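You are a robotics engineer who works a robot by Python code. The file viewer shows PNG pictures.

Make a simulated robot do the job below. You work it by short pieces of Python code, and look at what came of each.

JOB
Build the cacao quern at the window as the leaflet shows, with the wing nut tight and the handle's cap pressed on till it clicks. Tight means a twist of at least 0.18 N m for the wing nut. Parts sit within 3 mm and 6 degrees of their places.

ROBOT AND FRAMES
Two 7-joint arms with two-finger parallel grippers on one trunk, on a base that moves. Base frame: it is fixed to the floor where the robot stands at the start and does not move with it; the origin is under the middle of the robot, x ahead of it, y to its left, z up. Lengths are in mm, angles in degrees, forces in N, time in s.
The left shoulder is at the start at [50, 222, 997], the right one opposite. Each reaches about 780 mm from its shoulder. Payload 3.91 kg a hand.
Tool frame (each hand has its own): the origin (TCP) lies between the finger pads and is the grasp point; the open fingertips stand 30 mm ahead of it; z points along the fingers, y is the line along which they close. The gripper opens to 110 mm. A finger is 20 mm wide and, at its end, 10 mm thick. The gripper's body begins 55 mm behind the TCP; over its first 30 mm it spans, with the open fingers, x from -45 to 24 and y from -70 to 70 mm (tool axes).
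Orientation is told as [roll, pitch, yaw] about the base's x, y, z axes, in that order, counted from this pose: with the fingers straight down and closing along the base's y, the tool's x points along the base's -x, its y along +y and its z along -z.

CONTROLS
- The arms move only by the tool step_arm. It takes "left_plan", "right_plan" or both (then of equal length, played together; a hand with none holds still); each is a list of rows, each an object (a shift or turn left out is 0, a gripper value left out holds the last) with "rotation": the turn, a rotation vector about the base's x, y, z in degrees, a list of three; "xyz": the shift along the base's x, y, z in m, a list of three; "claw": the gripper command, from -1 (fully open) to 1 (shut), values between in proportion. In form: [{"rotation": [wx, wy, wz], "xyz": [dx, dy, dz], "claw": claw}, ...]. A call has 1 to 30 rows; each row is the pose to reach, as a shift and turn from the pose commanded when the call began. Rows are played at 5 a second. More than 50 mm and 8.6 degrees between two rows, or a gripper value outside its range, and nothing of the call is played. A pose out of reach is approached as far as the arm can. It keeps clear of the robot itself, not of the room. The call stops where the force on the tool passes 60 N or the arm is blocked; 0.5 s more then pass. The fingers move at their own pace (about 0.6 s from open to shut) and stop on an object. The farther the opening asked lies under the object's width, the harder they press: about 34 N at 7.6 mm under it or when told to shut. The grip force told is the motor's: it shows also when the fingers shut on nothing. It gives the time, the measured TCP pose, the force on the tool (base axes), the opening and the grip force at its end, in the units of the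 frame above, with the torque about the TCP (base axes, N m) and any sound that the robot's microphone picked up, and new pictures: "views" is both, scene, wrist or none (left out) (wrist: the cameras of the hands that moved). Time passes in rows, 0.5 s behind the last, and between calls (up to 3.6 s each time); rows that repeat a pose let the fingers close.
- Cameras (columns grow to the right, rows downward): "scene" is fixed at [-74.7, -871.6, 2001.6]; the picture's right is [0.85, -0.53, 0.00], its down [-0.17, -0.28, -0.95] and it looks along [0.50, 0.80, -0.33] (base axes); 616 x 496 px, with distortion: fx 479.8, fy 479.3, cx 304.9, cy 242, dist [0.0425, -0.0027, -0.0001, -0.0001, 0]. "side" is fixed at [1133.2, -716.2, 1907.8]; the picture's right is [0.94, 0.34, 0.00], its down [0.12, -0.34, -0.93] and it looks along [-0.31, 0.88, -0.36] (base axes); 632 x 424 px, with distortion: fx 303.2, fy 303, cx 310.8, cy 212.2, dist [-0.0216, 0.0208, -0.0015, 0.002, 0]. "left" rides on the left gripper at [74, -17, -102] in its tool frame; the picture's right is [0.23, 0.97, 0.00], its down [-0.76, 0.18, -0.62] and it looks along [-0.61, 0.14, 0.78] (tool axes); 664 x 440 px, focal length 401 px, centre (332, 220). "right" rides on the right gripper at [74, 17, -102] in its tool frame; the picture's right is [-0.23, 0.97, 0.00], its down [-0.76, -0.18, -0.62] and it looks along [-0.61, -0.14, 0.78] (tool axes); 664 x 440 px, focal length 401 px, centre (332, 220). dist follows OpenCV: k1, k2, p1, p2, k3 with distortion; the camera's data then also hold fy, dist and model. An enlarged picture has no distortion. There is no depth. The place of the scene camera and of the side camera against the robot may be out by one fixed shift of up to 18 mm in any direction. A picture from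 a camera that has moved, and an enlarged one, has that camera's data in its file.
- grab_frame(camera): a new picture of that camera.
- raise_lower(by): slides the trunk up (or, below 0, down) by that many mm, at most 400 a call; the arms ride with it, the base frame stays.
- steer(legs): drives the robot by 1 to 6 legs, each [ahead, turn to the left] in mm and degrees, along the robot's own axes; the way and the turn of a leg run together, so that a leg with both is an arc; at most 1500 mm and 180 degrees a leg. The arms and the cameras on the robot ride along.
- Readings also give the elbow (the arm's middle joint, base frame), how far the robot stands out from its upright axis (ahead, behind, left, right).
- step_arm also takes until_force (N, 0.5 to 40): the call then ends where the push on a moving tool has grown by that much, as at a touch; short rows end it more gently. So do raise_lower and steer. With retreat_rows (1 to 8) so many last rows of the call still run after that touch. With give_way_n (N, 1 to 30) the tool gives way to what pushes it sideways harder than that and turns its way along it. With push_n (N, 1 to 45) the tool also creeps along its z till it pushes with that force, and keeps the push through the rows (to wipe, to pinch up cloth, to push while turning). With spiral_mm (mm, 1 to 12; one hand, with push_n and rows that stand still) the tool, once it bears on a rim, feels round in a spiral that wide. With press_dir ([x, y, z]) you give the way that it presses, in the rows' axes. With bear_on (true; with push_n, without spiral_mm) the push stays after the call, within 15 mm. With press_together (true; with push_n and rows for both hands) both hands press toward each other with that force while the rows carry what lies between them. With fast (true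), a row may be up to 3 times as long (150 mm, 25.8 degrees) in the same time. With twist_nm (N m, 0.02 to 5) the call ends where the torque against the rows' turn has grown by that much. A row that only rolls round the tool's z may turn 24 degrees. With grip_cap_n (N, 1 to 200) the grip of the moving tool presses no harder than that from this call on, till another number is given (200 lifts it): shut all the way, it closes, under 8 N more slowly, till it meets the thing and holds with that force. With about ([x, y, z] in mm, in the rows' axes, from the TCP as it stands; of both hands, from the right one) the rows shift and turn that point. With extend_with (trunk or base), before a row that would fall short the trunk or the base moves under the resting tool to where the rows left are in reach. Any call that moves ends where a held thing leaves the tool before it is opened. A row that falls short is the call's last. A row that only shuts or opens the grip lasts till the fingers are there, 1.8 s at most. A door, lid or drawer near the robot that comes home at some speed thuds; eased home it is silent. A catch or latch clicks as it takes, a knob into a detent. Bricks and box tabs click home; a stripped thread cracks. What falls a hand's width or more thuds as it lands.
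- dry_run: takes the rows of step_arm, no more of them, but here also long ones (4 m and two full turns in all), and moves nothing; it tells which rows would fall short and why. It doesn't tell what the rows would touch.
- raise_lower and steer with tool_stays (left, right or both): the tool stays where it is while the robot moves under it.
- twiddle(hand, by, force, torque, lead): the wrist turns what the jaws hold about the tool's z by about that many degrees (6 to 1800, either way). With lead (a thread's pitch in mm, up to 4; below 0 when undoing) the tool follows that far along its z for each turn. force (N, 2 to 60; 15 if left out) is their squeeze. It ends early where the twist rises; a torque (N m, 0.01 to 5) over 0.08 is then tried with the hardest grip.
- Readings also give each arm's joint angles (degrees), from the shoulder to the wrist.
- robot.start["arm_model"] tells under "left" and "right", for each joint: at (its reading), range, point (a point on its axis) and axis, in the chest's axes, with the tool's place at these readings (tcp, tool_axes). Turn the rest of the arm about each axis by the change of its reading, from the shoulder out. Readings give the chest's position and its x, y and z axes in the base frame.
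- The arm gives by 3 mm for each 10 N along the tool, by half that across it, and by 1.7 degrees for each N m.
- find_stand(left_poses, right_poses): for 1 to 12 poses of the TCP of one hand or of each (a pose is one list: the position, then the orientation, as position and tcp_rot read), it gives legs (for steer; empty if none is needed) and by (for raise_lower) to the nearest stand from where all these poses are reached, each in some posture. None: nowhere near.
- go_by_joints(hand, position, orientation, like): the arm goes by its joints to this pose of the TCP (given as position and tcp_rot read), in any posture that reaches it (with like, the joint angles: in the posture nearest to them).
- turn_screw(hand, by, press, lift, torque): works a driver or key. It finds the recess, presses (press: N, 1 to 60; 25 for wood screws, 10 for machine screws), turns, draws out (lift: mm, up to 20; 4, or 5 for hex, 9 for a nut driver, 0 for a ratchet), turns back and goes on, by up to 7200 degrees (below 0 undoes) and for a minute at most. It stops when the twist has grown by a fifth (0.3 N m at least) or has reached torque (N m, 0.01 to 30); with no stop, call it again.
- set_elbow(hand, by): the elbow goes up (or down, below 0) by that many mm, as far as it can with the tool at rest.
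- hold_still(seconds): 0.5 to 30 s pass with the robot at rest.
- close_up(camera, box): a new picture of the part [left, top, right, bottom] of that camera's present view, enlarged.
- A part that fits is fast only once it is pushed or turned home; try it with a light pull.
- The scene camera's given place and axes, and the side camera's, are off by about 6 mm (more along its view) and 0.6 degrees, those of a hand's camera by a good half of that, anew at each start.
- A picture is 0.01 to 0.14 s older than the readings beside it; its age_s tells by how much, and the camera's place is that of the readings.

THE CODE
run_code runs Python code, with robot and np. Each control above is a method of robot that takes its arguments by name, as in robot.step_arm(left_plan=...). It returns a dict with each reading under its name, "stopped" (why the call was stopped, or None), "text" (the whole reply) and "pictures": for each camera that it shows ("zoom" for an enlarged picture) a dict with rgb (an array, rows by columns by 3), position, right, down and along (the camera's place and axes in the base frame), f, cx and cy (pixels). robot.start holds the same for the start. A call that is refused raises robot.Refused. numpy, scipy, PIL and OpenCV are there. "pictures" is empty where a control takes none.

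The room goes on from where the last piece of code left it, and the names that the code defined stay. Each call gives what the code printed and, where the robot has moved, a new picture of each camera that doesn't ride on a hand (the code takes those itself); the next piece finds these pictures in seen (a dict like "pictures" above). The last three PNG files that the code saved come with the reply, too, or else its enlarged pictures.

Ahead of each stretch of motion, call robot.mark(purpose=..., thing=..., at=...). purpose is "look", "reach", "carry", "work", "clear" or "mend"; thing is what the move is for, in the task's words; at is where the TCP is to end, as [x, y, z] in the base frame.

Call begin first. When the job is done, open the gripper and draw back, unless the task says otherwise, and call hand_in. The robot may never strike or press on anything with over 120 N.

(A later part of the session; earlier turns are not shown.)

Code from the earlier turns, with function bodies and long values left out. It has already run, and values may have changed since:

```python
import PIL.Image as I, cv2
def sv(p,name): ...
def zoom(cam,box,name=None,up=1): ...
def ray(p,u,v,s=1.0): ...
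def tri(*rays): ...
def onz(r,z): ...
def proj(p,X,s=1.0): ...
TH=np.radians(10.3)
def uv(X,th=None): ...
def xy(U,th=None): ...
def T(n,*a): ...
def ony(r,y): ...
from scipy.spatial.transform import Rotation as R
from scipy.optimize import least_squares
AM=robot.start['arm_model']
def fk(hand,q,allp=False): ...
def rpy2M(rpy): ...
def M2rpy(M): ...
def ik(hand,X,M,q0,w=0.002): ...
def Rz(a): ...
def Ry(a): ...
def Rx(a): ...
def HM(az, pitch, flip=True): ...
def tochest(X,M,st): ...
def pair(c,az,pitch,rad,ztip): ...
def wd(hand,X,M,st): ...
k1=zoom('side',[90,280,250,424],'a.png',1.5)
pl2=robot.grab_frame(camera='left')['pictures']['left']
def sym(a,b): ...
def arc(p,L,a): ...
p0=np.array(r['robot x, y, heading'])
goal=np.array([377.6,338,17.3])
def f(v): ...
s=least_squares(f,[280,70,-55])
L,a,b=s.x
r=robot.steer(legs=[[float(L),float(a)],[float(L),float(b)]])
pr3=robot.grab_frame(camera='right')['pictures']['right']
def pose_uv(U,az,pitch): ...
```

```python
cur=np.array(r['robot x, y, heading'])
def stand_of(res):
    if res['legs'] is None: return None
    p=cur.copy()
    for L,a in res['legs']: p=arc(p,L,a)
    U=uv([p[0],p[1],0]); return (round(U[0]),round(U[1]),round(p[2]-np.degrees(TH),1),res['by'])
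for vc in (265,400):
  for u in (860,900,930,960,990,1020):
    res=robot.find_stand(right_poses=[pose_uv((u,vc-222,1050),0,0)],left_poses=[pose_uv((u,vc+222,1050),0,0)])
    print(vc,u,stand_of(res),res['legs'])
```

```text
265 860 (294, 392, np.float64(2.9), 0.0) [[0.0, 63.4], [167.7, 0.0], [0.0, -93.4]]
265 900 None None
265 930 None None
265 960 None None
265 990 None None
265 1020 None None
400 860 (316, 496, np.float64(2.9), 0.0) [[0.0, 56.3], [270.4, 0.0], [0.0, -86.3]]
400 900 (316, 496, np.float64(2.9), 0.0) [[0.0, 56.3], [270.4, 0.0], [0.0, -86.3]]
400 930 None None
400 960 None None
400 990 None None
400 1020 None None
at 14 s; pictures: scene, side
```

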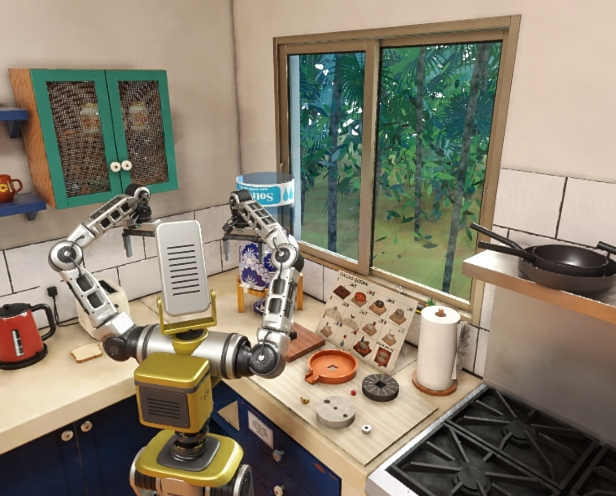

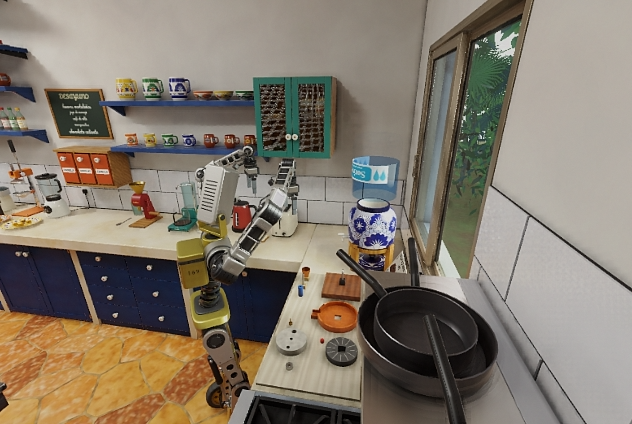

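```python
import time
t0=time.time(); out=set()
for v in (-50,100,250,400,500,600):
  for u in (900,960,1020,1060):
    for h in ('left','right'):
        res=robot.find_stand(**{h+'_poses':[pose_uv((u,v,1050),0,0)]})
        s_=stand_of(res)
        if s_: out.add(s_)
        print(h,u,v,s_)
  if time.time()-t0>100: break
print(time.time()-t0)
```

```text
left 900 -50 (290, 122, np.float64(-57.1), 0.0)
right 900 -50 (312, 226, np.float64(32.9), 0.0)
left 960 -50 (308, -45, np.float64(-57.1), 0.0)
right 960 -50 (290, 122, np.float64(47.9), 0.0)
left 1020 -50 (308, -45, np.float64(-57.1), 0.0)
right 1020 -50 (308, -45, np.float64(62.9), 0.0)
left 1060 -50 (308, -45, np.float64(-57.1), 0.0)
right 1060 -50 (308, -45, np.float64(62.9), 0.0)
left 900 100 (308, -45, np.float64(-27.1), 0.0)
right 900 100 (312, 226, np.float64(32.9), 0.0)
left 960 100 (290, 122, np.float64(-57.1), 0.0)
right 960 100 (312, 226, np.float64(32.9), 0.0)
left 1020 100 (308, -45, np.float64(-57.1), 0.0)
right 1020 100 (290, 122, np.float64(62.9), 0.0)
left 1060 100 (308, -45, np.float64(-57.1), 0.0)
right 1060 100 (290, 122, np.float64(62.9), 0.0)
left 900 250 (290, 122, np.float64(-27.1), 0.0)
right 900 250 (312, 226, np.float64(32.9), 0.0)
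left 960 250 (290, 122, np.float64(-57.1), 0.0)
right 960 250 (294, 392, np.float64(47.9), 0.0)
left 1020 250 (290, 122, np.float64(-57.1), 0.0)
right 1020 250 (294, 392, np.float64(62.9), 0.0)
left 1060 250 (290, 122, np.float64(-57.1), 0.0)
right 1060 250 (294, 392, np.float64(62.9), 0.0)
left 900 400 (290, 122, np.float64(-27.1), 0.0)
right 900 400 (294, 392, np.float64(32.9), 0.0)
left 960 400 (271, 288, np.float64(-57.1), 0.0)
right 960 400 (316, 496, np.float64(47.9), 0.0)
left 1020 400 (294, 392, np.float64(-57.1), 0.0)
right 1020 400 (316, 496, np.float64(62.9), 0.0)
left 1060 400 (294, 392, np.float64(-57.1), 0.0)
right 1060 400 (316, 496, np.float64(62.9), 0.0)
left 900 500 (294, 392, np.float64(-27.1), 0.0)
right 900 500 (316, 496, np.float64(32.9), 0.0)
left 960 500 (294, 392, np.float64(-57.1), 0.0)
right 960 500 (316, 496, np.float64(47.9), 0.0)
left 1020 500 (316, 496, np.float64(-57.1), 0.0)
right 1020 500 (316, 496, np.float64(62.9), 0.0)
left 1060 500 (316, 496, np.float64(-57.1), 0.0)
right 1060 500 (316, 496, np.float64(62.9), 0.0)
left 900 600 (294, 392, np.float64(-27.1), 0.0)
right 900 600 (316, 496, np.float64(47.9), 0.0)
left 960 600 (294, 392, np.float64(-57.1), 0.0)
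right 960 600 (316, 496, np.float64(62.9), 0.0)
left 1020 600 (316, 496, np.float64(-57.1), 0.0)
right 1020 600 (316, 496, np.float64(92.9), 0.0)
left 1060 600 (316, 496, np.float64(-57.1), 0.0)
right 1060 600 (316, 496, np.float64(92.9), 0.0)
17.949414253234863
at 14 s; pictures: scene, side
```

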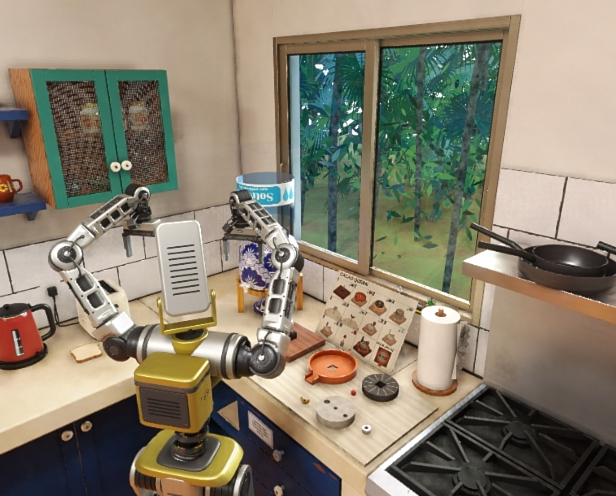

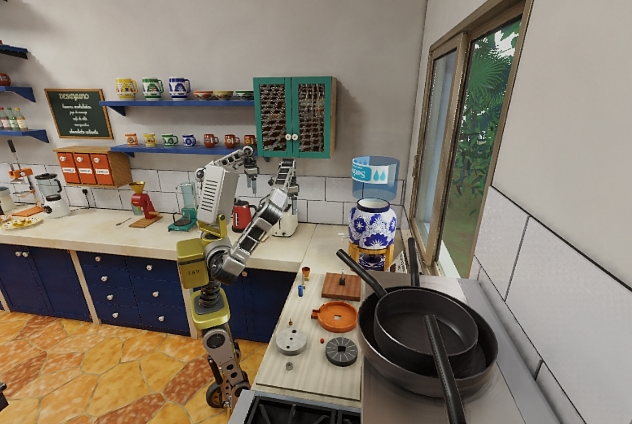

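```python
for U in [(0,1000),(0,1200),(0,1400),(0,1600),(-300,1400),(-300,1700),(300,1500),(900,-700),(1100,-700),(1000,-1000)]:
    for h in ('left','right'):
        res=robot.find_stand(**{h+'_poses':[pose_uv((*U,1150),0,0)]})
        print(h,U,stand_of(res))
T('tray h',(pr3,160,110),(pl2,0,0)) if 0 else None
print('tray centre',uv(onz(ray(pr3,160,110),921)),'spindle tip',uv(onz(ray(pr3,305,199),1034)),'cap',uv(onz(ray(pr3,47,41),927)))
```

```text
left (0, 1000) (231, 351, np.float64(32.9), 0.0)
right (0, 1000) (5, 562, np.float64(92.9), 0.0)
left (0, 1200) (108, 540, np.float64(32.9), 0.0)
right (0, 1200) (5, 562, np.float64(122.9), 0.0)
left (0, 1400) (606, 1844, np.float64(122.9), 0.0)
right (0, 1400) (606, 1844, np.float64(-57.1), 0.0)
left (0, 1600) (606, 1844, np.float64(92.9), 0.0)
right (0, 1600) (606, 1844, np.float64(-57.1), 0.0)
left (-300, 1400) None
right (-300, 1400) None
left (-300, 1700) None
right (-300, 1700) None
left (300, 1500) (606, 1844, np.float64(92.9), 0.0)
right (300, 1500) (606, 1844, np.float64(17.9), 0.0)
left (900, -700) (319, -752, np.float64(-27.1), 0.0)
right (900, -700) (346, -378, np.float64(32.9), 0.0)
left (1100, -700) None
right (1100, -700) None
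left (1000, -1000) (338, -919, np.float64(-57.1), 0.0)
right (1000, -1000) (338, -919, np.float64(47.9), 0.0)
tray centre [923.7 232.4 921. ] spindle tip [ 929.8  474.9 1034. ] cap [870.3  79.5 927. ]
at 14 s; pictures: scene, side
```

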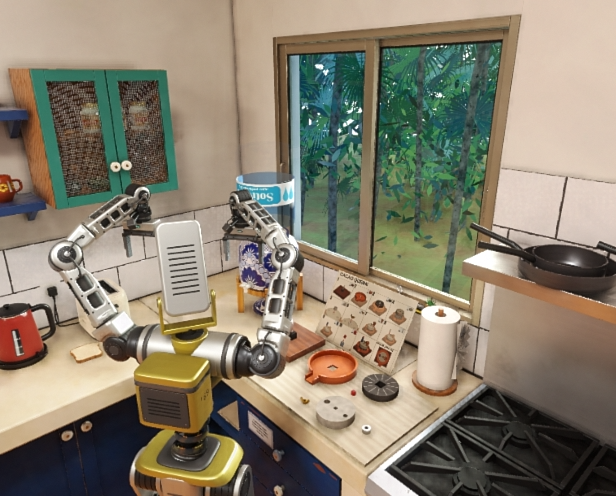

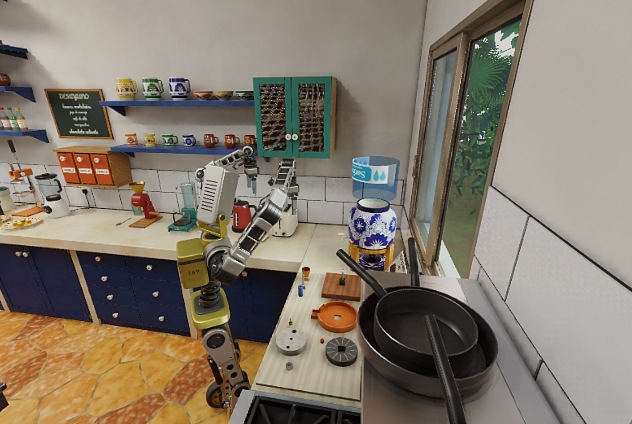

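```python
from scipy.spatial.transform import Slerp
THd=np.degrees(TH)
S={'r':r}
cmd={}; claw={'left':-1.0,'right':-1.0}
def meas(h,r=None):
    r=r or S['r']; return np.array(r[h+'_position'],float),rpy2M(r[h+'_tcp_rot'])
def sync(hs=('left','right')):
    for h in hs: cmd[h]=meas(h)
sync()
def cl(w): return float(np.clip(1-w/55.0,-1,1))
def W(U,M): return xy(U),Rz(THd)@M      # counter frame -> base frame
def show(r=None,hs=('left','right')):
    r=r or S['r']
    for h in hs:
        X,M=meas(h,r); Mc=Rz(-THd)@M
        print(h,'uvz',uv(X),'cmd',uv(cmd[h][0]),'rot err',np.round(np.degrees(R.from_matrix(M@cmd[h][1].T).as_rotvec()),1),'F',uv(np.array(r[h+'_ft_force'])),'T',np.round(r[h+'_wrist_torque'],2).tolist(),'w',r[h+'_width'],'g',r[h+'_grasp_force'])
        print('   q',r[h+'_joint angles'],'elbow',uv(r[h+'_elbow']))
    b=r['robot x, y, heading']; print('base',uv([b[0],b[1],0])[:2],round(b[2]-THd,1),'chest z',r['chest position'][2],'t',r['clock'],'stopped:',r['stopped'])
    ex=[l for l in r['text'].split('\n') if not any(l.startswith(k) for k in ('clock','left_','right_','trunk travel','robot x','stands out','chest '))]
    if ex: print('  |',' / '.join(ex))
def mkpath(keys,vmax=35,wmax=6.5,n=None,blend=0.35):
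    # keys: {hand:[(X,M),...]} all of the same length, starting with the present pose
    hs=list(keys); K=len(keys[hs[0]])
    seg=[max(max(np.linalg.norm(keys[h][i+1][0]-keys[h][i][0])/vmax,np.degrees(R.from_matrix(keys[h][i+1][1]@keys[h][i][1].T).magnitude())/wmax) for h in hs)+1e-6 for i in range(K-1)]
    c=np.r_[0,np.cumsum(seg)]; tot=c[-1]
    if n is None: n=max(1,int(np.ceil(tot+min(2,tot*0.6)-1e-3)))
    wts=np.minimum(1,np.minimum(np.arange(n)+1,n-np.arange(n))/2.2); s=np.cumsum(wts)/wts.sum()*tot
    out={}
    for h in hs:
        Xs=np.array([k[0] for k in keys[h]]); sl=Slerp(c,R.from_matrix([k[1] for k in keys[h]]))
        rows=[]
        for t in s:
            t=min(t,tot); b=min(blend*2,t,tot-t)
            X=np.mean([[np.interp(t+d,c,Xs[:,j]) for j in range(3)] for d in np.linspace(-b,b,5)],0)
            rows.append((X,sl(t).as_matrix()))
        out[h]=rows
    return out
def torows(h,poses,claws=None):
    X0,M0=cmd[h]; rows=[]
    for i,(X,M) in enumerate(poses):
        row={'xyz':[float(v) for v in (X-X0)/1000],'rotation':[float(v) for v in np.degrees(R.from_matrix(M@M0.T).as_rotvec())]}
        if claws is not None and claws[i] is not None: row['claw']=float(claws[i])
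        rows.append(row)
    return rows
def play(paths,claws=None,dry=False,views='none',**kw):
    plans={h+'_plan':torows(h,p,(claws or {}).get(h)) for h,p in paths.items()}
    if dry: return robot.dry_run(**plans)
    r=robot.step_arm(**plans,views=views,**kw); S['r']=r
    for h,p in paths.items():
        cmd[h]=p[-1]
        if claws and claws.get(h) is not None:
            cc=[c for c in claws[h] if c is not None]
            if cc: claw[h]=cc[-1]
    if r['stopped'] or 'push_n' in kw or 'give_way_n' in kw or 'commanded pose is now' in r['text']: sync(list(paths))
    return r
def move(left=None,right=None,wl=None,wr=None,vmax=35,wmax=6.5,n=None,hold=0,dry=False,**kw):
    keys={}
    for h,k in (('left',left),('right',right)):
        if k is not None: keys[h]=[cmd[h]]+(k if isinstance(k,list) else [k])
    paths=mkpath(keys,vmax,wmax,n)
    for h in paths: paths[h]+= [paths[h][-1]]*hold
    claws={}
    for h,w in (('left',wl),('right',wr)):
        if w is not None and h in paths: claws[h]=[cl(w)]*len(paths[h])
    return play(paths,claws,dry,**kw)
def ikq(h,U,M,st,el=45,q0=None):
    # IK in the counter frame with the elbow swivelled el degrees above 'outward'
    x,m=tochest(U,M,st); sh=np.array([50,222.2 if h=='left' else -222.2,0]); Wp=x-190*m[:,2]; d=(Wp-sh)/np.linalg.norm(Wp-sh)
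    outw=np.cross([0,0,1],d)*(1 if h=='left' else -1); outw/=np.linalg.norm(outw); up=np.cross(d,outw)*(1 if h=='left' else -1)
    want=outw*np.cos(np.radians(el))+up*np.sin(np.radians(el)); side=np.cross(d,want)
    mm=AM[h]; lo=np.array([a[0] for a in mm['range']]); hi=np.array([a[1] for a in mm['range']])
    if q0 is None: q0=np.array([80,25,90,50,60,50,0.]) if h=='left' else np.array([80,25,-90,50,-60,50,0.])
    def f(q):
        xx,Mq,pts=fk(h,q,True); e=pts[3]-sh
        return np.r_[xx-x,R.from_matrix(Mq@m.T).as_rotvec()*200,0.3*(e@side),0.3*min(0,e@want)]
    s=least_squares(f,np.clip(q0,lo+1,hi-1),bounds=(lo,hi),max_nfev=80)
    return s.x,round(float(np.linalg.norm(s.fun[:6])),1)
for n_,c,az,rad,z,hd in [('trayPre',(924,233),0,91,1100,16),('trayP',(924,233),0,91,930,16),('trayUp',(929,476),0,91,1075,16),('trayS',(929,476),0,91,957,16),('bedP',(956,26),0,90,930,-12),('bedUp',(929,476),0,90,1065,16),('runP',(741,42),-79,90,935,-12),('runS',(929,476),45,90,1000,20),('runS2',(929,476),-15,90,1000,20)]:
    L,Rr=pair(c,az,40,rad,z); st=(312,226,hd,1238)
    for el in (0,):
        print(n_,el,ikq('left',*L,st,el),ikq('right',*Rr,st,el))
```

```text
trayPre 0 (array([ 97.3, -23. , 147. ,   2. ,  43. ,  68.7,   1.6]), 87.0) (array([  94.4,   50.5,  -89.8,  107. , -124.6,   81. ,   74.8]), 0.0)
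trayP 0 (array([ 76.2, -23. , 147. ,   2. ,  36.2,  45.4,  -1. ]), 78.1) (array([  70.5,   47.7,  -90.9,  100.8, -146.9,   68.3,   83.5]), 0.0)
trayUp 0 (array([114.1, -23. , 140.6,  63.6,  86.2,  43.4, -60.7]), 15.8) (array([  90.5,    4. ,  -89.7,   66. , -129. ,   82.7,   80.4]), 0.0)
trayS 0 (array([ 97.5, -23. , 135.7,  59. , 103.7,  37.4, -72.5]), 15.1) (array([  79.3,    2.1,  -95.8,   61. , -137.2,   73. ,   86.2]), 0.0)
bedP 0 (array([ 76.5, -23. , 147. ,   2. ,   3. ,  51.8,  46.6]), 48.8) (array([  75.2,   25.7,  -91.4,   62. , -122.4,   42.3,   38.3]), 0.0)
bedUp 0 (array([113.2, -23. , 141.1,  63.9,  87.2,  42.3, -61.9]), 15.7) (array([  89.6,    3.8,  -90.2,   65.8, -129.7,   82. ,   81. ]), 0.0)
runP 0 (array([ 88.6, -23. , 147. ,  35.6,  85.9,  66.2, -93.4]), 75.1) (array([  78.6,   14. , -105.2,  107.9, -117.5,  115. ,  163.1]), 1.1)
runS 0 (array([ 84.1, -23. , 147. ,   2. ,  -2.7,  72.4,  58.9]), 74.9) (array([  83.1,   15.3,  -91.5,   54. , -106.1,   45. ,   19.8]), 0.0)
runS2 0 (array([ 72.9, -13.8,  42. ,  29.1, 164. ,  67.8, -46.6]), 16.0) (array([  83.4,    1.8,  -93.8,   63.4, -133.8,   89.5,   99.5]), 0.0)
at 14 s; pictures: none, as the robot has not moved
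```

```python
Q0=np.array([80,25,-90,60,-120,60,50.])
for n_,c,az,rad,z,hd in [('trayPre',(924,233),0,91,1100,16),('trayP',(924,233),0,91,930,16),('trayUp',(929,476),0,91,1075,16),('trayS',(929,476),0,91,957,16),('bedP',(956,26),0,90,930,-12),('bedUp',(929,476),0,90,1065,16),('runP',(741,42),-79,90,935,-12),('runP',(741,42),-79,90,935,-30),('runS',(929,476),45,90,1000,20),('runS2',(929,476),-15,90,1000,20)]:
    L,Rr=pair(c,az,40,rad,z); st=(312,226,hd,1238)
    for el in (0,45):
        print(n_,hd,el,ikq('left',*L,st,el,Q0),ikq('right',*Rr,st,el,Q0))
```

```text
trayPre 16 0 (array([  92.9,    3.6,  -88.2,   70.4, -120.3,   68.4,   56.4]), 0.0) (array([  94.4,   50.5,  -89.8,  107. , -124.6,   81. ,   74.8]), 0.0)
trayPre 16 45 (array([ 116.8,   -3.8, -125.9,   70.4,  -87.5,   43.2,   63.9]), 0.0) (array([ 136.2,   32.8, -147. ,  107. , -105.3,   47.7,   91.6]), 0.0)
trayP 16 0 (array([  76.7,    1. ,  -98. ,   63.2, -134.8,   53.7,   64.1]), 0.0) (array([  70.5,   47.7,  -90.9,  100.8, -146.9,   68.3,   83.5]), 0.0)
trayP 16 45 (array([  97.1,   -9.4, -135.6,   63.2, -109.5,   33.5,   82.2]), 0.0) (array([ 108.9,   30.8, -146.2,  100.8, -136.2,   46. ,  115.9]), 0.0)
trayUp 16 0 (array([  90.6,   31.6,  -90. ,   70.3, -107.4,   54.1,   28.5]), 0.0) (array([  90.5,    4. ,  -89.7,   66. , -129. ,   82.7,   80.4]), 0.0)
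trayUp 16 45 (array([ 116. ,   21. , -139.2,   70.3,  -69.5,   28.2,   27.4]), 0.0) (array([ 112.9,   -3.8, -128.3,   66. ,  -94. ,   59.9,   89.9]), 0.0)
trayS 16 0 (array([  77.8,   29.3,  -90.8,   65.5, -116.6,   43. ,   30.9]), 0.0) (array([  79.3,    2.1,  -95.8,   61. , -137.2,   73. ,   86.2]), 0.0)
trayS 16 45 (array([ 101.1,   19.2, -139.2,   65.5,  -86.6,   19.2,   40.3]), 0.0) (array([  99.2,   -7.4, -134.4,   61. , -104.1,   53.3,   99.1]), 0.0)
bedP -12 0 (array([  76.7,    2.7,  -96.6,   56.5, -138.1,   65.5,   81.3]), 0.0) (array([  75.2,   25.7,  -91.4,   62. , -122.4,   42.3,   38.3]), 0.0)
bedP -12 45 (array([  95.1,   -6.5, -136.2,   56.5, -105.7,   47.4,   94.7]), 0.0) (array([  96.9,   16.1, -138.6,   61.9,  -96.3,   20.4,   53. ]), 0.0)
bedUp 16 0 (array([  89.5,   31.6,  -90.1,   70.4, -108.4,   53.3,   29. ]), 0.0) (array([  89.6,    3.8,  -90.2,   65.8, -129.7,   82. ,   81. ]), 0.0)
bedUp 16 45 (array([ 114.9,   20.9, -139.2,   70.4,  -71.2,   27.4,   28.9]), 0.0) (array([ 111.8,   -4.2, -128.7,   65.8,  -94.9,   59.4,   90.7]), 0.0)
runP -12 0 (array([ 76.5,  20.4, -95.6,  78.4, -93.1,  38. , -11.4]), 0.0) (array([  78.6,   14. , -105.2,  107.9, -117.5,  115. ,  163.1]), 1.1)
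runP -12 45 (array([ 101.8,    7.8, -137.8,   78.4,  -26.5,   12.4,  -45.2]), 0.0) (array([ 108.1,   -3.5, -134.8,  107.9,  -90.7,   81.2,  171.7]), 0.0)
runP -30 0 (array([  71. ,   48.2,  -90.1,   98.9, -108.3,   38. ,    5.1]), 0.0) (array([  77.4,   -5.1, -104.2,   92.7, -123.9,  112.5,  147.9]), 0.0)
runP -30 45 (array([ 109.4,   31.7, -146.4,   98.9, -105.8,    4.2,   32.8]), 0.0) (array([ 106.1,  -19.9, -130.2,   92.7,  -91.3,   81.3,  157.7]), 0.0)
runS 20 0 (array([  83.2,   15.8,  -93.1,   75.5, -135.4,   82. ,   90.5]), 0.0) (array([  83.1,   15.3,  -91.5,   54. , -106.1,   45. ,   19.8]), 0.0)
runS 20 45 (array([ 108. ,    4.9, -134.3,   75.5, -104.6,   58. ,  105. ]), 0.0) (array([ 101.5,    7.4, -135.8,   54. ,  -62.9,   24.8,   16.4]), 0.0)
runS2 20 0 (array([ 83. ,  17.4, -90.7,  44.5, -85.6,  43.8, -11.1]), 0.0) (array([  83.4,    1.8,  -93.8,   63.4, -133.8,   89.5,   99.5]), 0.0)
runS2 20 45 (array([  98.5,   10.8, -136.5,   44.5,  -31.8,   29.3,  -25.8]), 0.0) (array([ 104.5,   -7.1, -131.8,   63.4,  -97.2,   68.2,  109.8]), 0.0)
at 14 s; pictures: none, as the robot has not moved
```

```python
robot.mark(purpose='reach',thing='tray',at=[845,480,1160])
r=robot.steer(legs=[[0,-17]]); S['r']=r; sync(); show()
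def stand():
    b=S['r']['robot x, y, heading']; c=uv(S['r']['chest position']); return (c[0],c[1],b[2]-THd,c[2])
st=stand(); print(st)
L,Rr=pair((900,233),0,40,91,1130)
qL,_=ikq('left',*L,st,10,Q0); qR,_=ikq('right',*Rr,st,10,Q0); print(qL,qR)
for h,q in (('right',qR),('left',qL)):
    qa=np.array(r[h+'_joint angles'])
    for t in np.linspace(0,1,9):
        x,m,pts=fk(h,qa+(q-qa)*t,True); f_=lambda p: Rz(st[2])@p+[st[0],st[1],st[3]]
        print(h,round(t,2),f_(x),'elbow',f_(pts[3]))
```

```text
left uvz [ 518.   577.1 1435. ] cmd [ 518.   577.1 1435. ] rot err [0. 0. 0.] F [0.2 0.3 0.3] T [0.0, -0.03, 0.01] w 110.3 g 0.1
   q [0.5, 145.0, 35.7, 84.0, -30.7, 115.3, -152.7] elbow [ 269.1  612.3 1483. ]
right uvz [ 707.7  312.3 1407.8] cmd [ 707.7  312.3 1407.8] rot err [0. 0. 0.] F [-0.1  1.  -0.5] T [-0.02, 0.0, -0.01] w 110.1 g 0.1
   q [139.5, 5.4, -98.0, 54.2, -46.2, 115.3, -124.6] elbow [ 612.3   75.4 1461.3]
base [314.8 227. ] 16.0 chest z 1237.9 t 15.1 stopped: None
  | stops so far: 1
(np.float64(314.36291446831524), np.float64(228.16813538920525), np.float64(16.0), np.float64(1237.9))
[ 102.     6.5  -94.7   78.2 -112.4   67.8   62.4] [ 112.2   51.2 -105.3  112.4 -115.8   78.1   80.4]
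right 0.0 [ 708.7  311.  1408.3] elbow [ 614.1   74.3 1462.8]
right 0.12 [ 752.1  288.7 1376.5] elbow [ 633.5   48.9 1448.9]
right 0.25 [ 790.7  264.4 1343.2] elbow [ 649.8   23.  1432.4]
right 0.38 [ 823.7  239.3 1309.1] elbow [ 662.5   -3.2 1413.8]
right 0.5 [ 850.1  214.6 1275. ] elbow [ 671.4  -29.5 1393.6]
right 0.62 [ 869.4  191.6 1241.7] elbow [ 676.3  -55.6 1372.5]
right 0.75 [ 881.1  171.4 1209.7] elbow [ 676.9  -81.5 1351. ]
right 0.88 [ 884.9  154.7 1179.9] elbow [ 673.3 -106.7 1329.7]
right 1.0 [ 880.7  142.  1153. ] elbow [ 665.5 -131.  1309.3]
left 0.0 [ 520.3  575.  1436.6] elbow [ 270.3  614.4 1488.5]
left 0.12 [ 491.   698.5 1407.1] elbow [ 214.   671.4 1424.4]
left 0.25 [ 488.4  784.2 1325.4] elbow [ 197.8  715.8 1340.7]
left 0.38 [ 536.6  811.4 1224.2] elbow [ 227.1  743.7 1258.8]
left 0.5 [ 627.1  774.5 1143.1] elbow [ 295.   751.3 1199.6]
left 0.62 [ 729.2  684.7 1103.9] elbow [ 384.4  735.3 1176.5]
left 0.75 [ 812.   564.4 1103.8] elbow [ 473.6  694.7 1192.3]
left 0.88 [ 861.5  438.2 1125.7] elbow [ 542.4  631.  1238.4]
left 1.0 [ 880.7  324.  1153. ] elbow [ 577.9  549.2 1298.1]
at 15 s; pictures: scene, side
```

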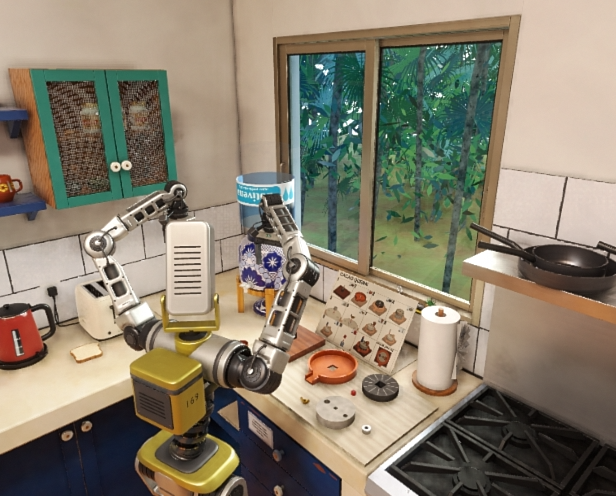

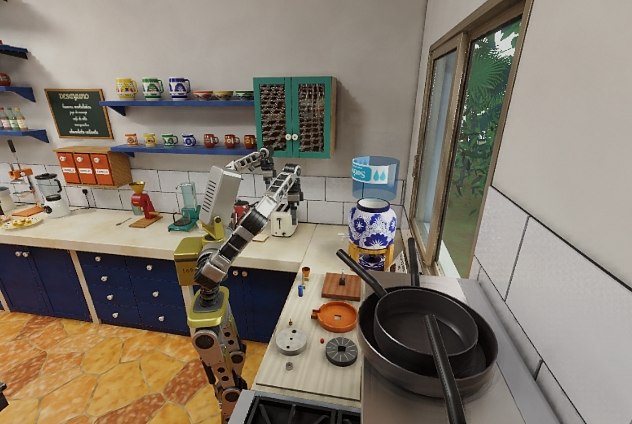

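```python
def gf(h): return robot.grab_frame(camera=h)['pictures'][h]
pr4=gf('right'); pl4=gf('left')
def gbj(h,U,M,like):
    X,Mb=W(U,M)
    r=robot.go_by_joints(hand=h,position=[float(v) for v in X],orientation=[float(v) for v in M2rpy(Mb)],like=[float(v) for v in like]); S['r']=r
    cmd[h]=(X,Mb) if not r['stopped'] else meas(h); return r
robot.mark(purpose='reach',thing='tray',at=[float(v) for v in xy(Rr[0])])
gbj('right',*Rr,qR); show()
robot.mark(purpose='reach',thing='tray',at=[float(v) for v in xy(L[0])])
try:
    gbj('left',*L,qL); show()
except robot.Refused as e: print('refused',e)
A_r=gf('right'); A_l=gf('left')
def svb(p,name,up=1.5):
    im=I.fromarray(np.asarray(p['rgb']).astype(np.uint8)); im.resize((int(im.width*up),int(im.height*up)),I.LANCZOS).save(name)
svb(A_l,'a.png'); svb(A_r,'b.png'); svb(pr4,'c.png')
```

```text
left uvz [ 521.2  574.9 1435.4] cmd [ 518.   577.1 1435. ] rot err [0. 0. 0.] F [-0.5 -0.4 -0.4] T [-0.02, -0.04, -0.02] w 110.3 g 0.2
   q [0.5, 145.0, 35.7, 83.8, -30.6, 115.3, -152.8] elbow [ 269.1  612.3 1483. ]
right uvz [ 879.7  142.  1153. ] cmd [ 880.7  142.  1153. ] rot err [-0.1 -0.1 -0.1] F [ 0.4 -0.1 -0.2] T [0.03, 0.02, 0.02] w 110.1 g 0.1
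   q [109.6, 51.9, -101.7, 112.7, -116.7, 80.1, 79.6] elbow [ 665.5 -132.1 1298.4]
base [314.8 226.9] 16.0 chest z 1237.4 t 19.5 stopped: None
  | stops so far: 1
left uvz [ 881.1  324.9 1152. ] cmd [ 880.7  324.  1153. ] rot err [ 0.2  0.  -0.2] F [ 0.6  0.5 -0.2] T [0.01, 0.01, 0.01] w 110.3 g 0.1
   q [100.1, 6.3, -92.8, 78.0, -114.3, 69.0, 61.6] elbow [ 579.4  548.8 1288.5]
right uvz [ 880.1  142.4 1152.6] cmd [ 880.7  142.  1153. ] rot err [-0.2 -0.   0.1] F [ 0.1 -0.2 -0.2] T [-0.01, -0.01, 0.02] w 110.1 g 0.1
   q [110.0, 51.7, -103.2, 112.7, -117.0, 79.1, 80.1] elbow [ 666.  -129.1 1305.8]
base [314.9 227. ] 16.0 chest z 1242.3 t 24.6 stopped: None
  | stops so far: 1
at 25 s; pictures: scene, side, a.png, b.png, c.png
```

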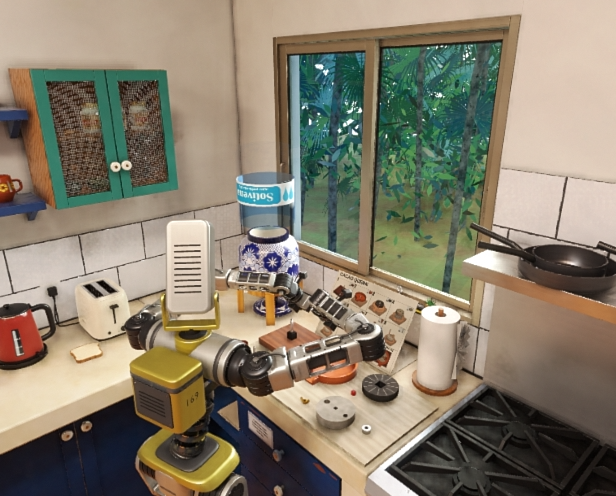

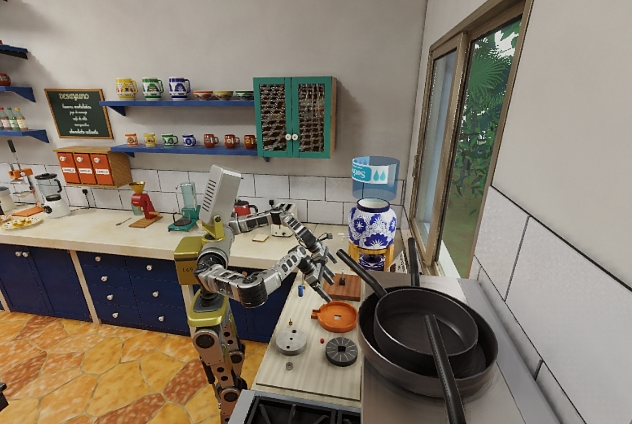

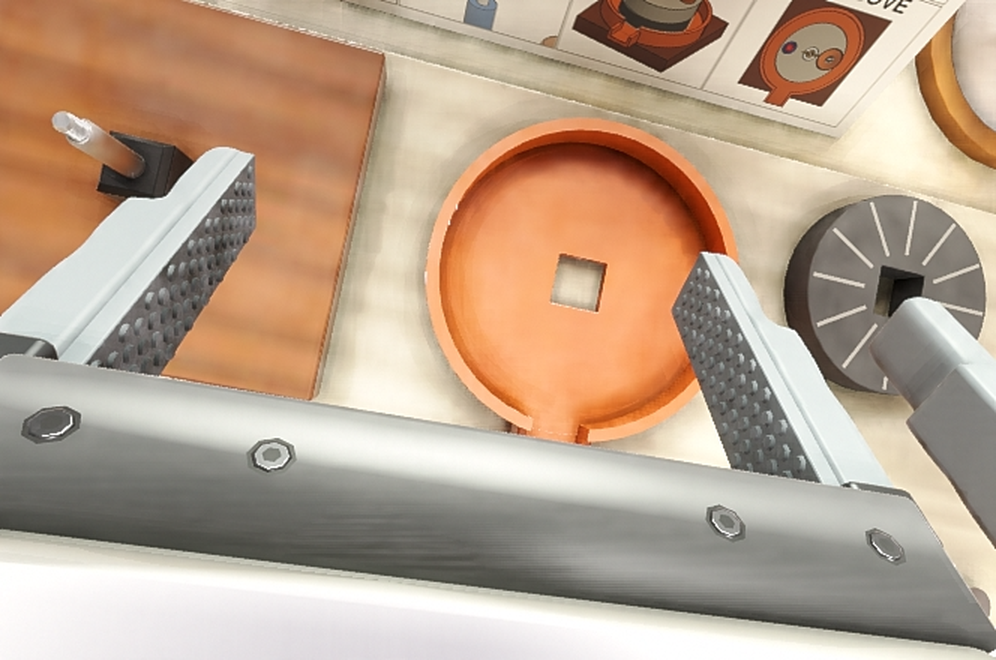

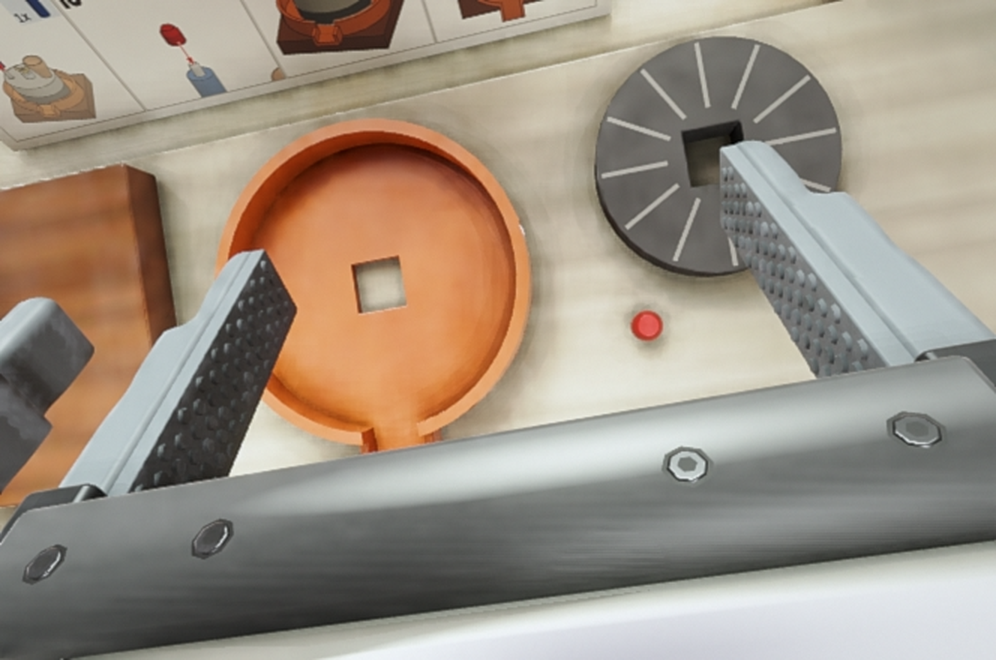

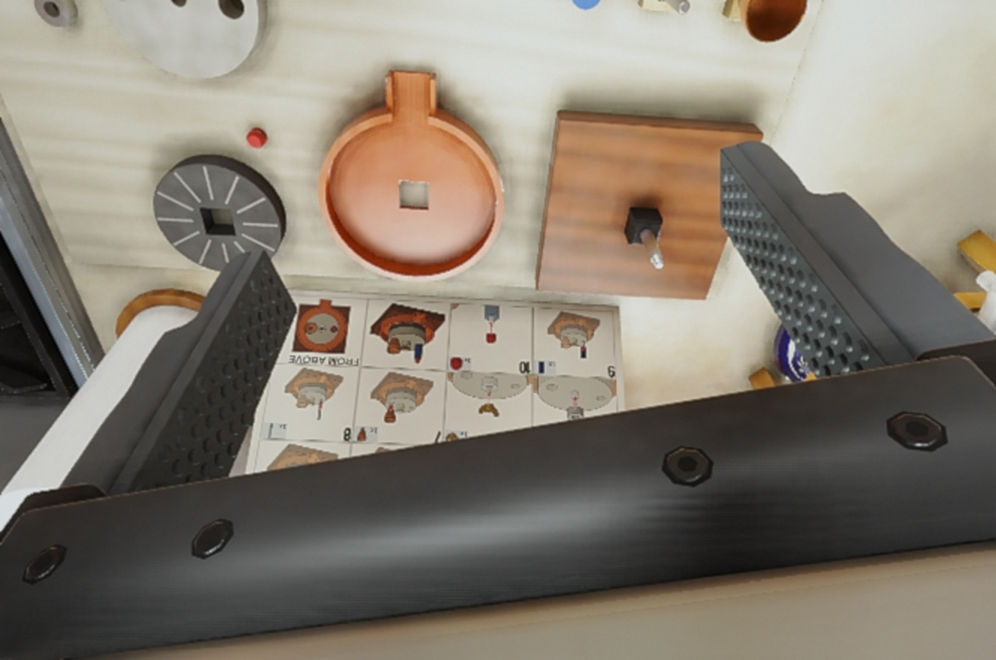

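```python
def mosaic(ims,name,cols=2):
    ims=[I.fromarray(np.asarray(z['rgb']).astype(np.uint8)) for z in ims]
    w=max(i.width for i in ims); h=max(i.height for i in ims); rows=(len(ims)+cols-1)//cols
    M_=I.new('RGB',(w*cols,h*rows))
    for k,i in enumerate(ims): M_.paste(i,((k%cols)*w,(k//cols)*h))
    M_.save(name); return w,h
def zat(cam,c,w=110):
    Wd,H={'left':(664,440),'right':(664,440),'scene':(616,496),'side':(632,424)}[cam]
    h=w*H/Wd; x=min(max(c[0]-w/2,0),Wd-w); y=min(max(c[1]-h/2,0),H-h)
    return zoom(cam,[int(round(x)),int(round(y)),int(round(x+w)),int(round(y+h))])
Al=[zat('left',(386,189)),zat('left',(80,103),130),zat('left',(595,185),160),zat('left',(385,190),340)]
Ar=[zat('right',(253,190)),zat('right',(431,217)),zat('right',(478,105),250),zat('right',(250,190),340)]
print(mosaic(Al,'a.png'),mosaic(Ar,'b.png'))
print([ (z['f'],z['cx'],z['cy'],z['rgb'].shape) for z in Al+Ar])
np.set_printoptions(precision=4)
for p in (A_l,A_r): print(p['position'],p['right'],p['down'],p['along'],p['f'])
np.set_printoptions(precision=1)
```

```text
(664, 440) (664, 440)
[(2418.9, 6.0, 407.1, (440, 664, 3)), (2046.8, 1619.1, 817.6, (440, 664, 3)), (1663.0, -713.8, 365.2, (440, 664, 3)), (780.2, 228.8, 278.4, (440, 664, 3)), (2418.9, 808.9, 401.1, (440, 664, 3)), (2418.9, -265.6, 238.1, (440, 664, 3)), (1062.2, -55.0, 524.8, (440, 664, 3)), (780.2, 491.6, 278.4, (440, 664, 3))]
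[ 797.6  491.3 1277.4] [ 0.3448 -0.9278  0.1425] [-0.9367 -0.3499 -0.0118] [ 0.0608 -0.1294 -0.9897] 400.7
[ 835.7  278.2 1277.7] [ 0.0041 -0.9898 -0.1427] [-0.9999 -0.0023 -0.0132] [ 0.0127  0.1427 -0.9897] 400.7
at 25 s; pictures: a.png, b.png
```

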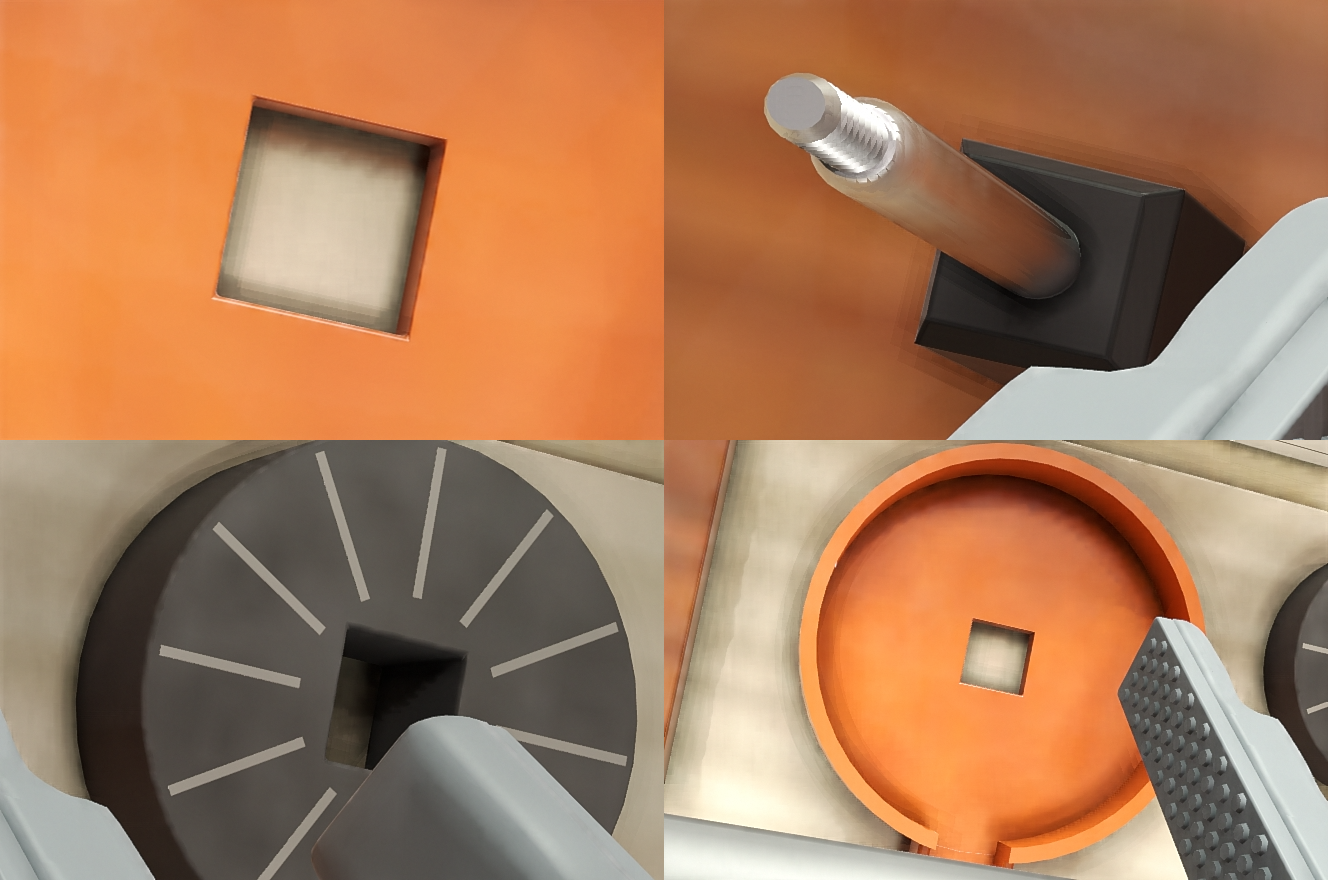

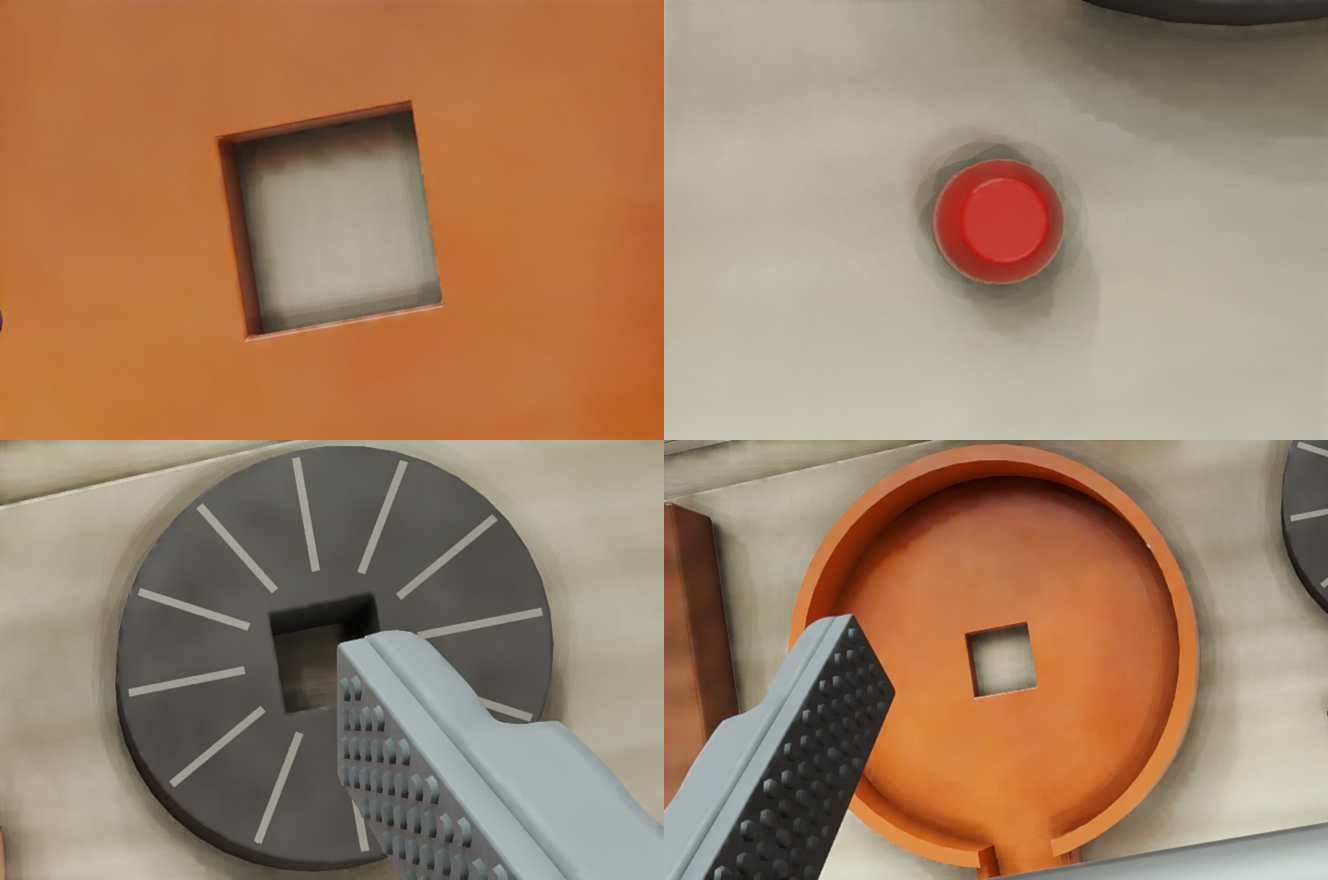

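```python
Gl=[zat('left',(160,125)),zat('left',(465,190)),zat('left',(110,292),200),zat('left',(540,355),200)]
Gr=[zat('right',(175,190)),zat('right',(495,125)),zat('right',(90,365),200),zat('right',(535,297),200)]
mosaic(Gl,'a.png'); mosaic(Gr,'b.png')
```

```text
at 25 s; pictures: a.png, b.png
```

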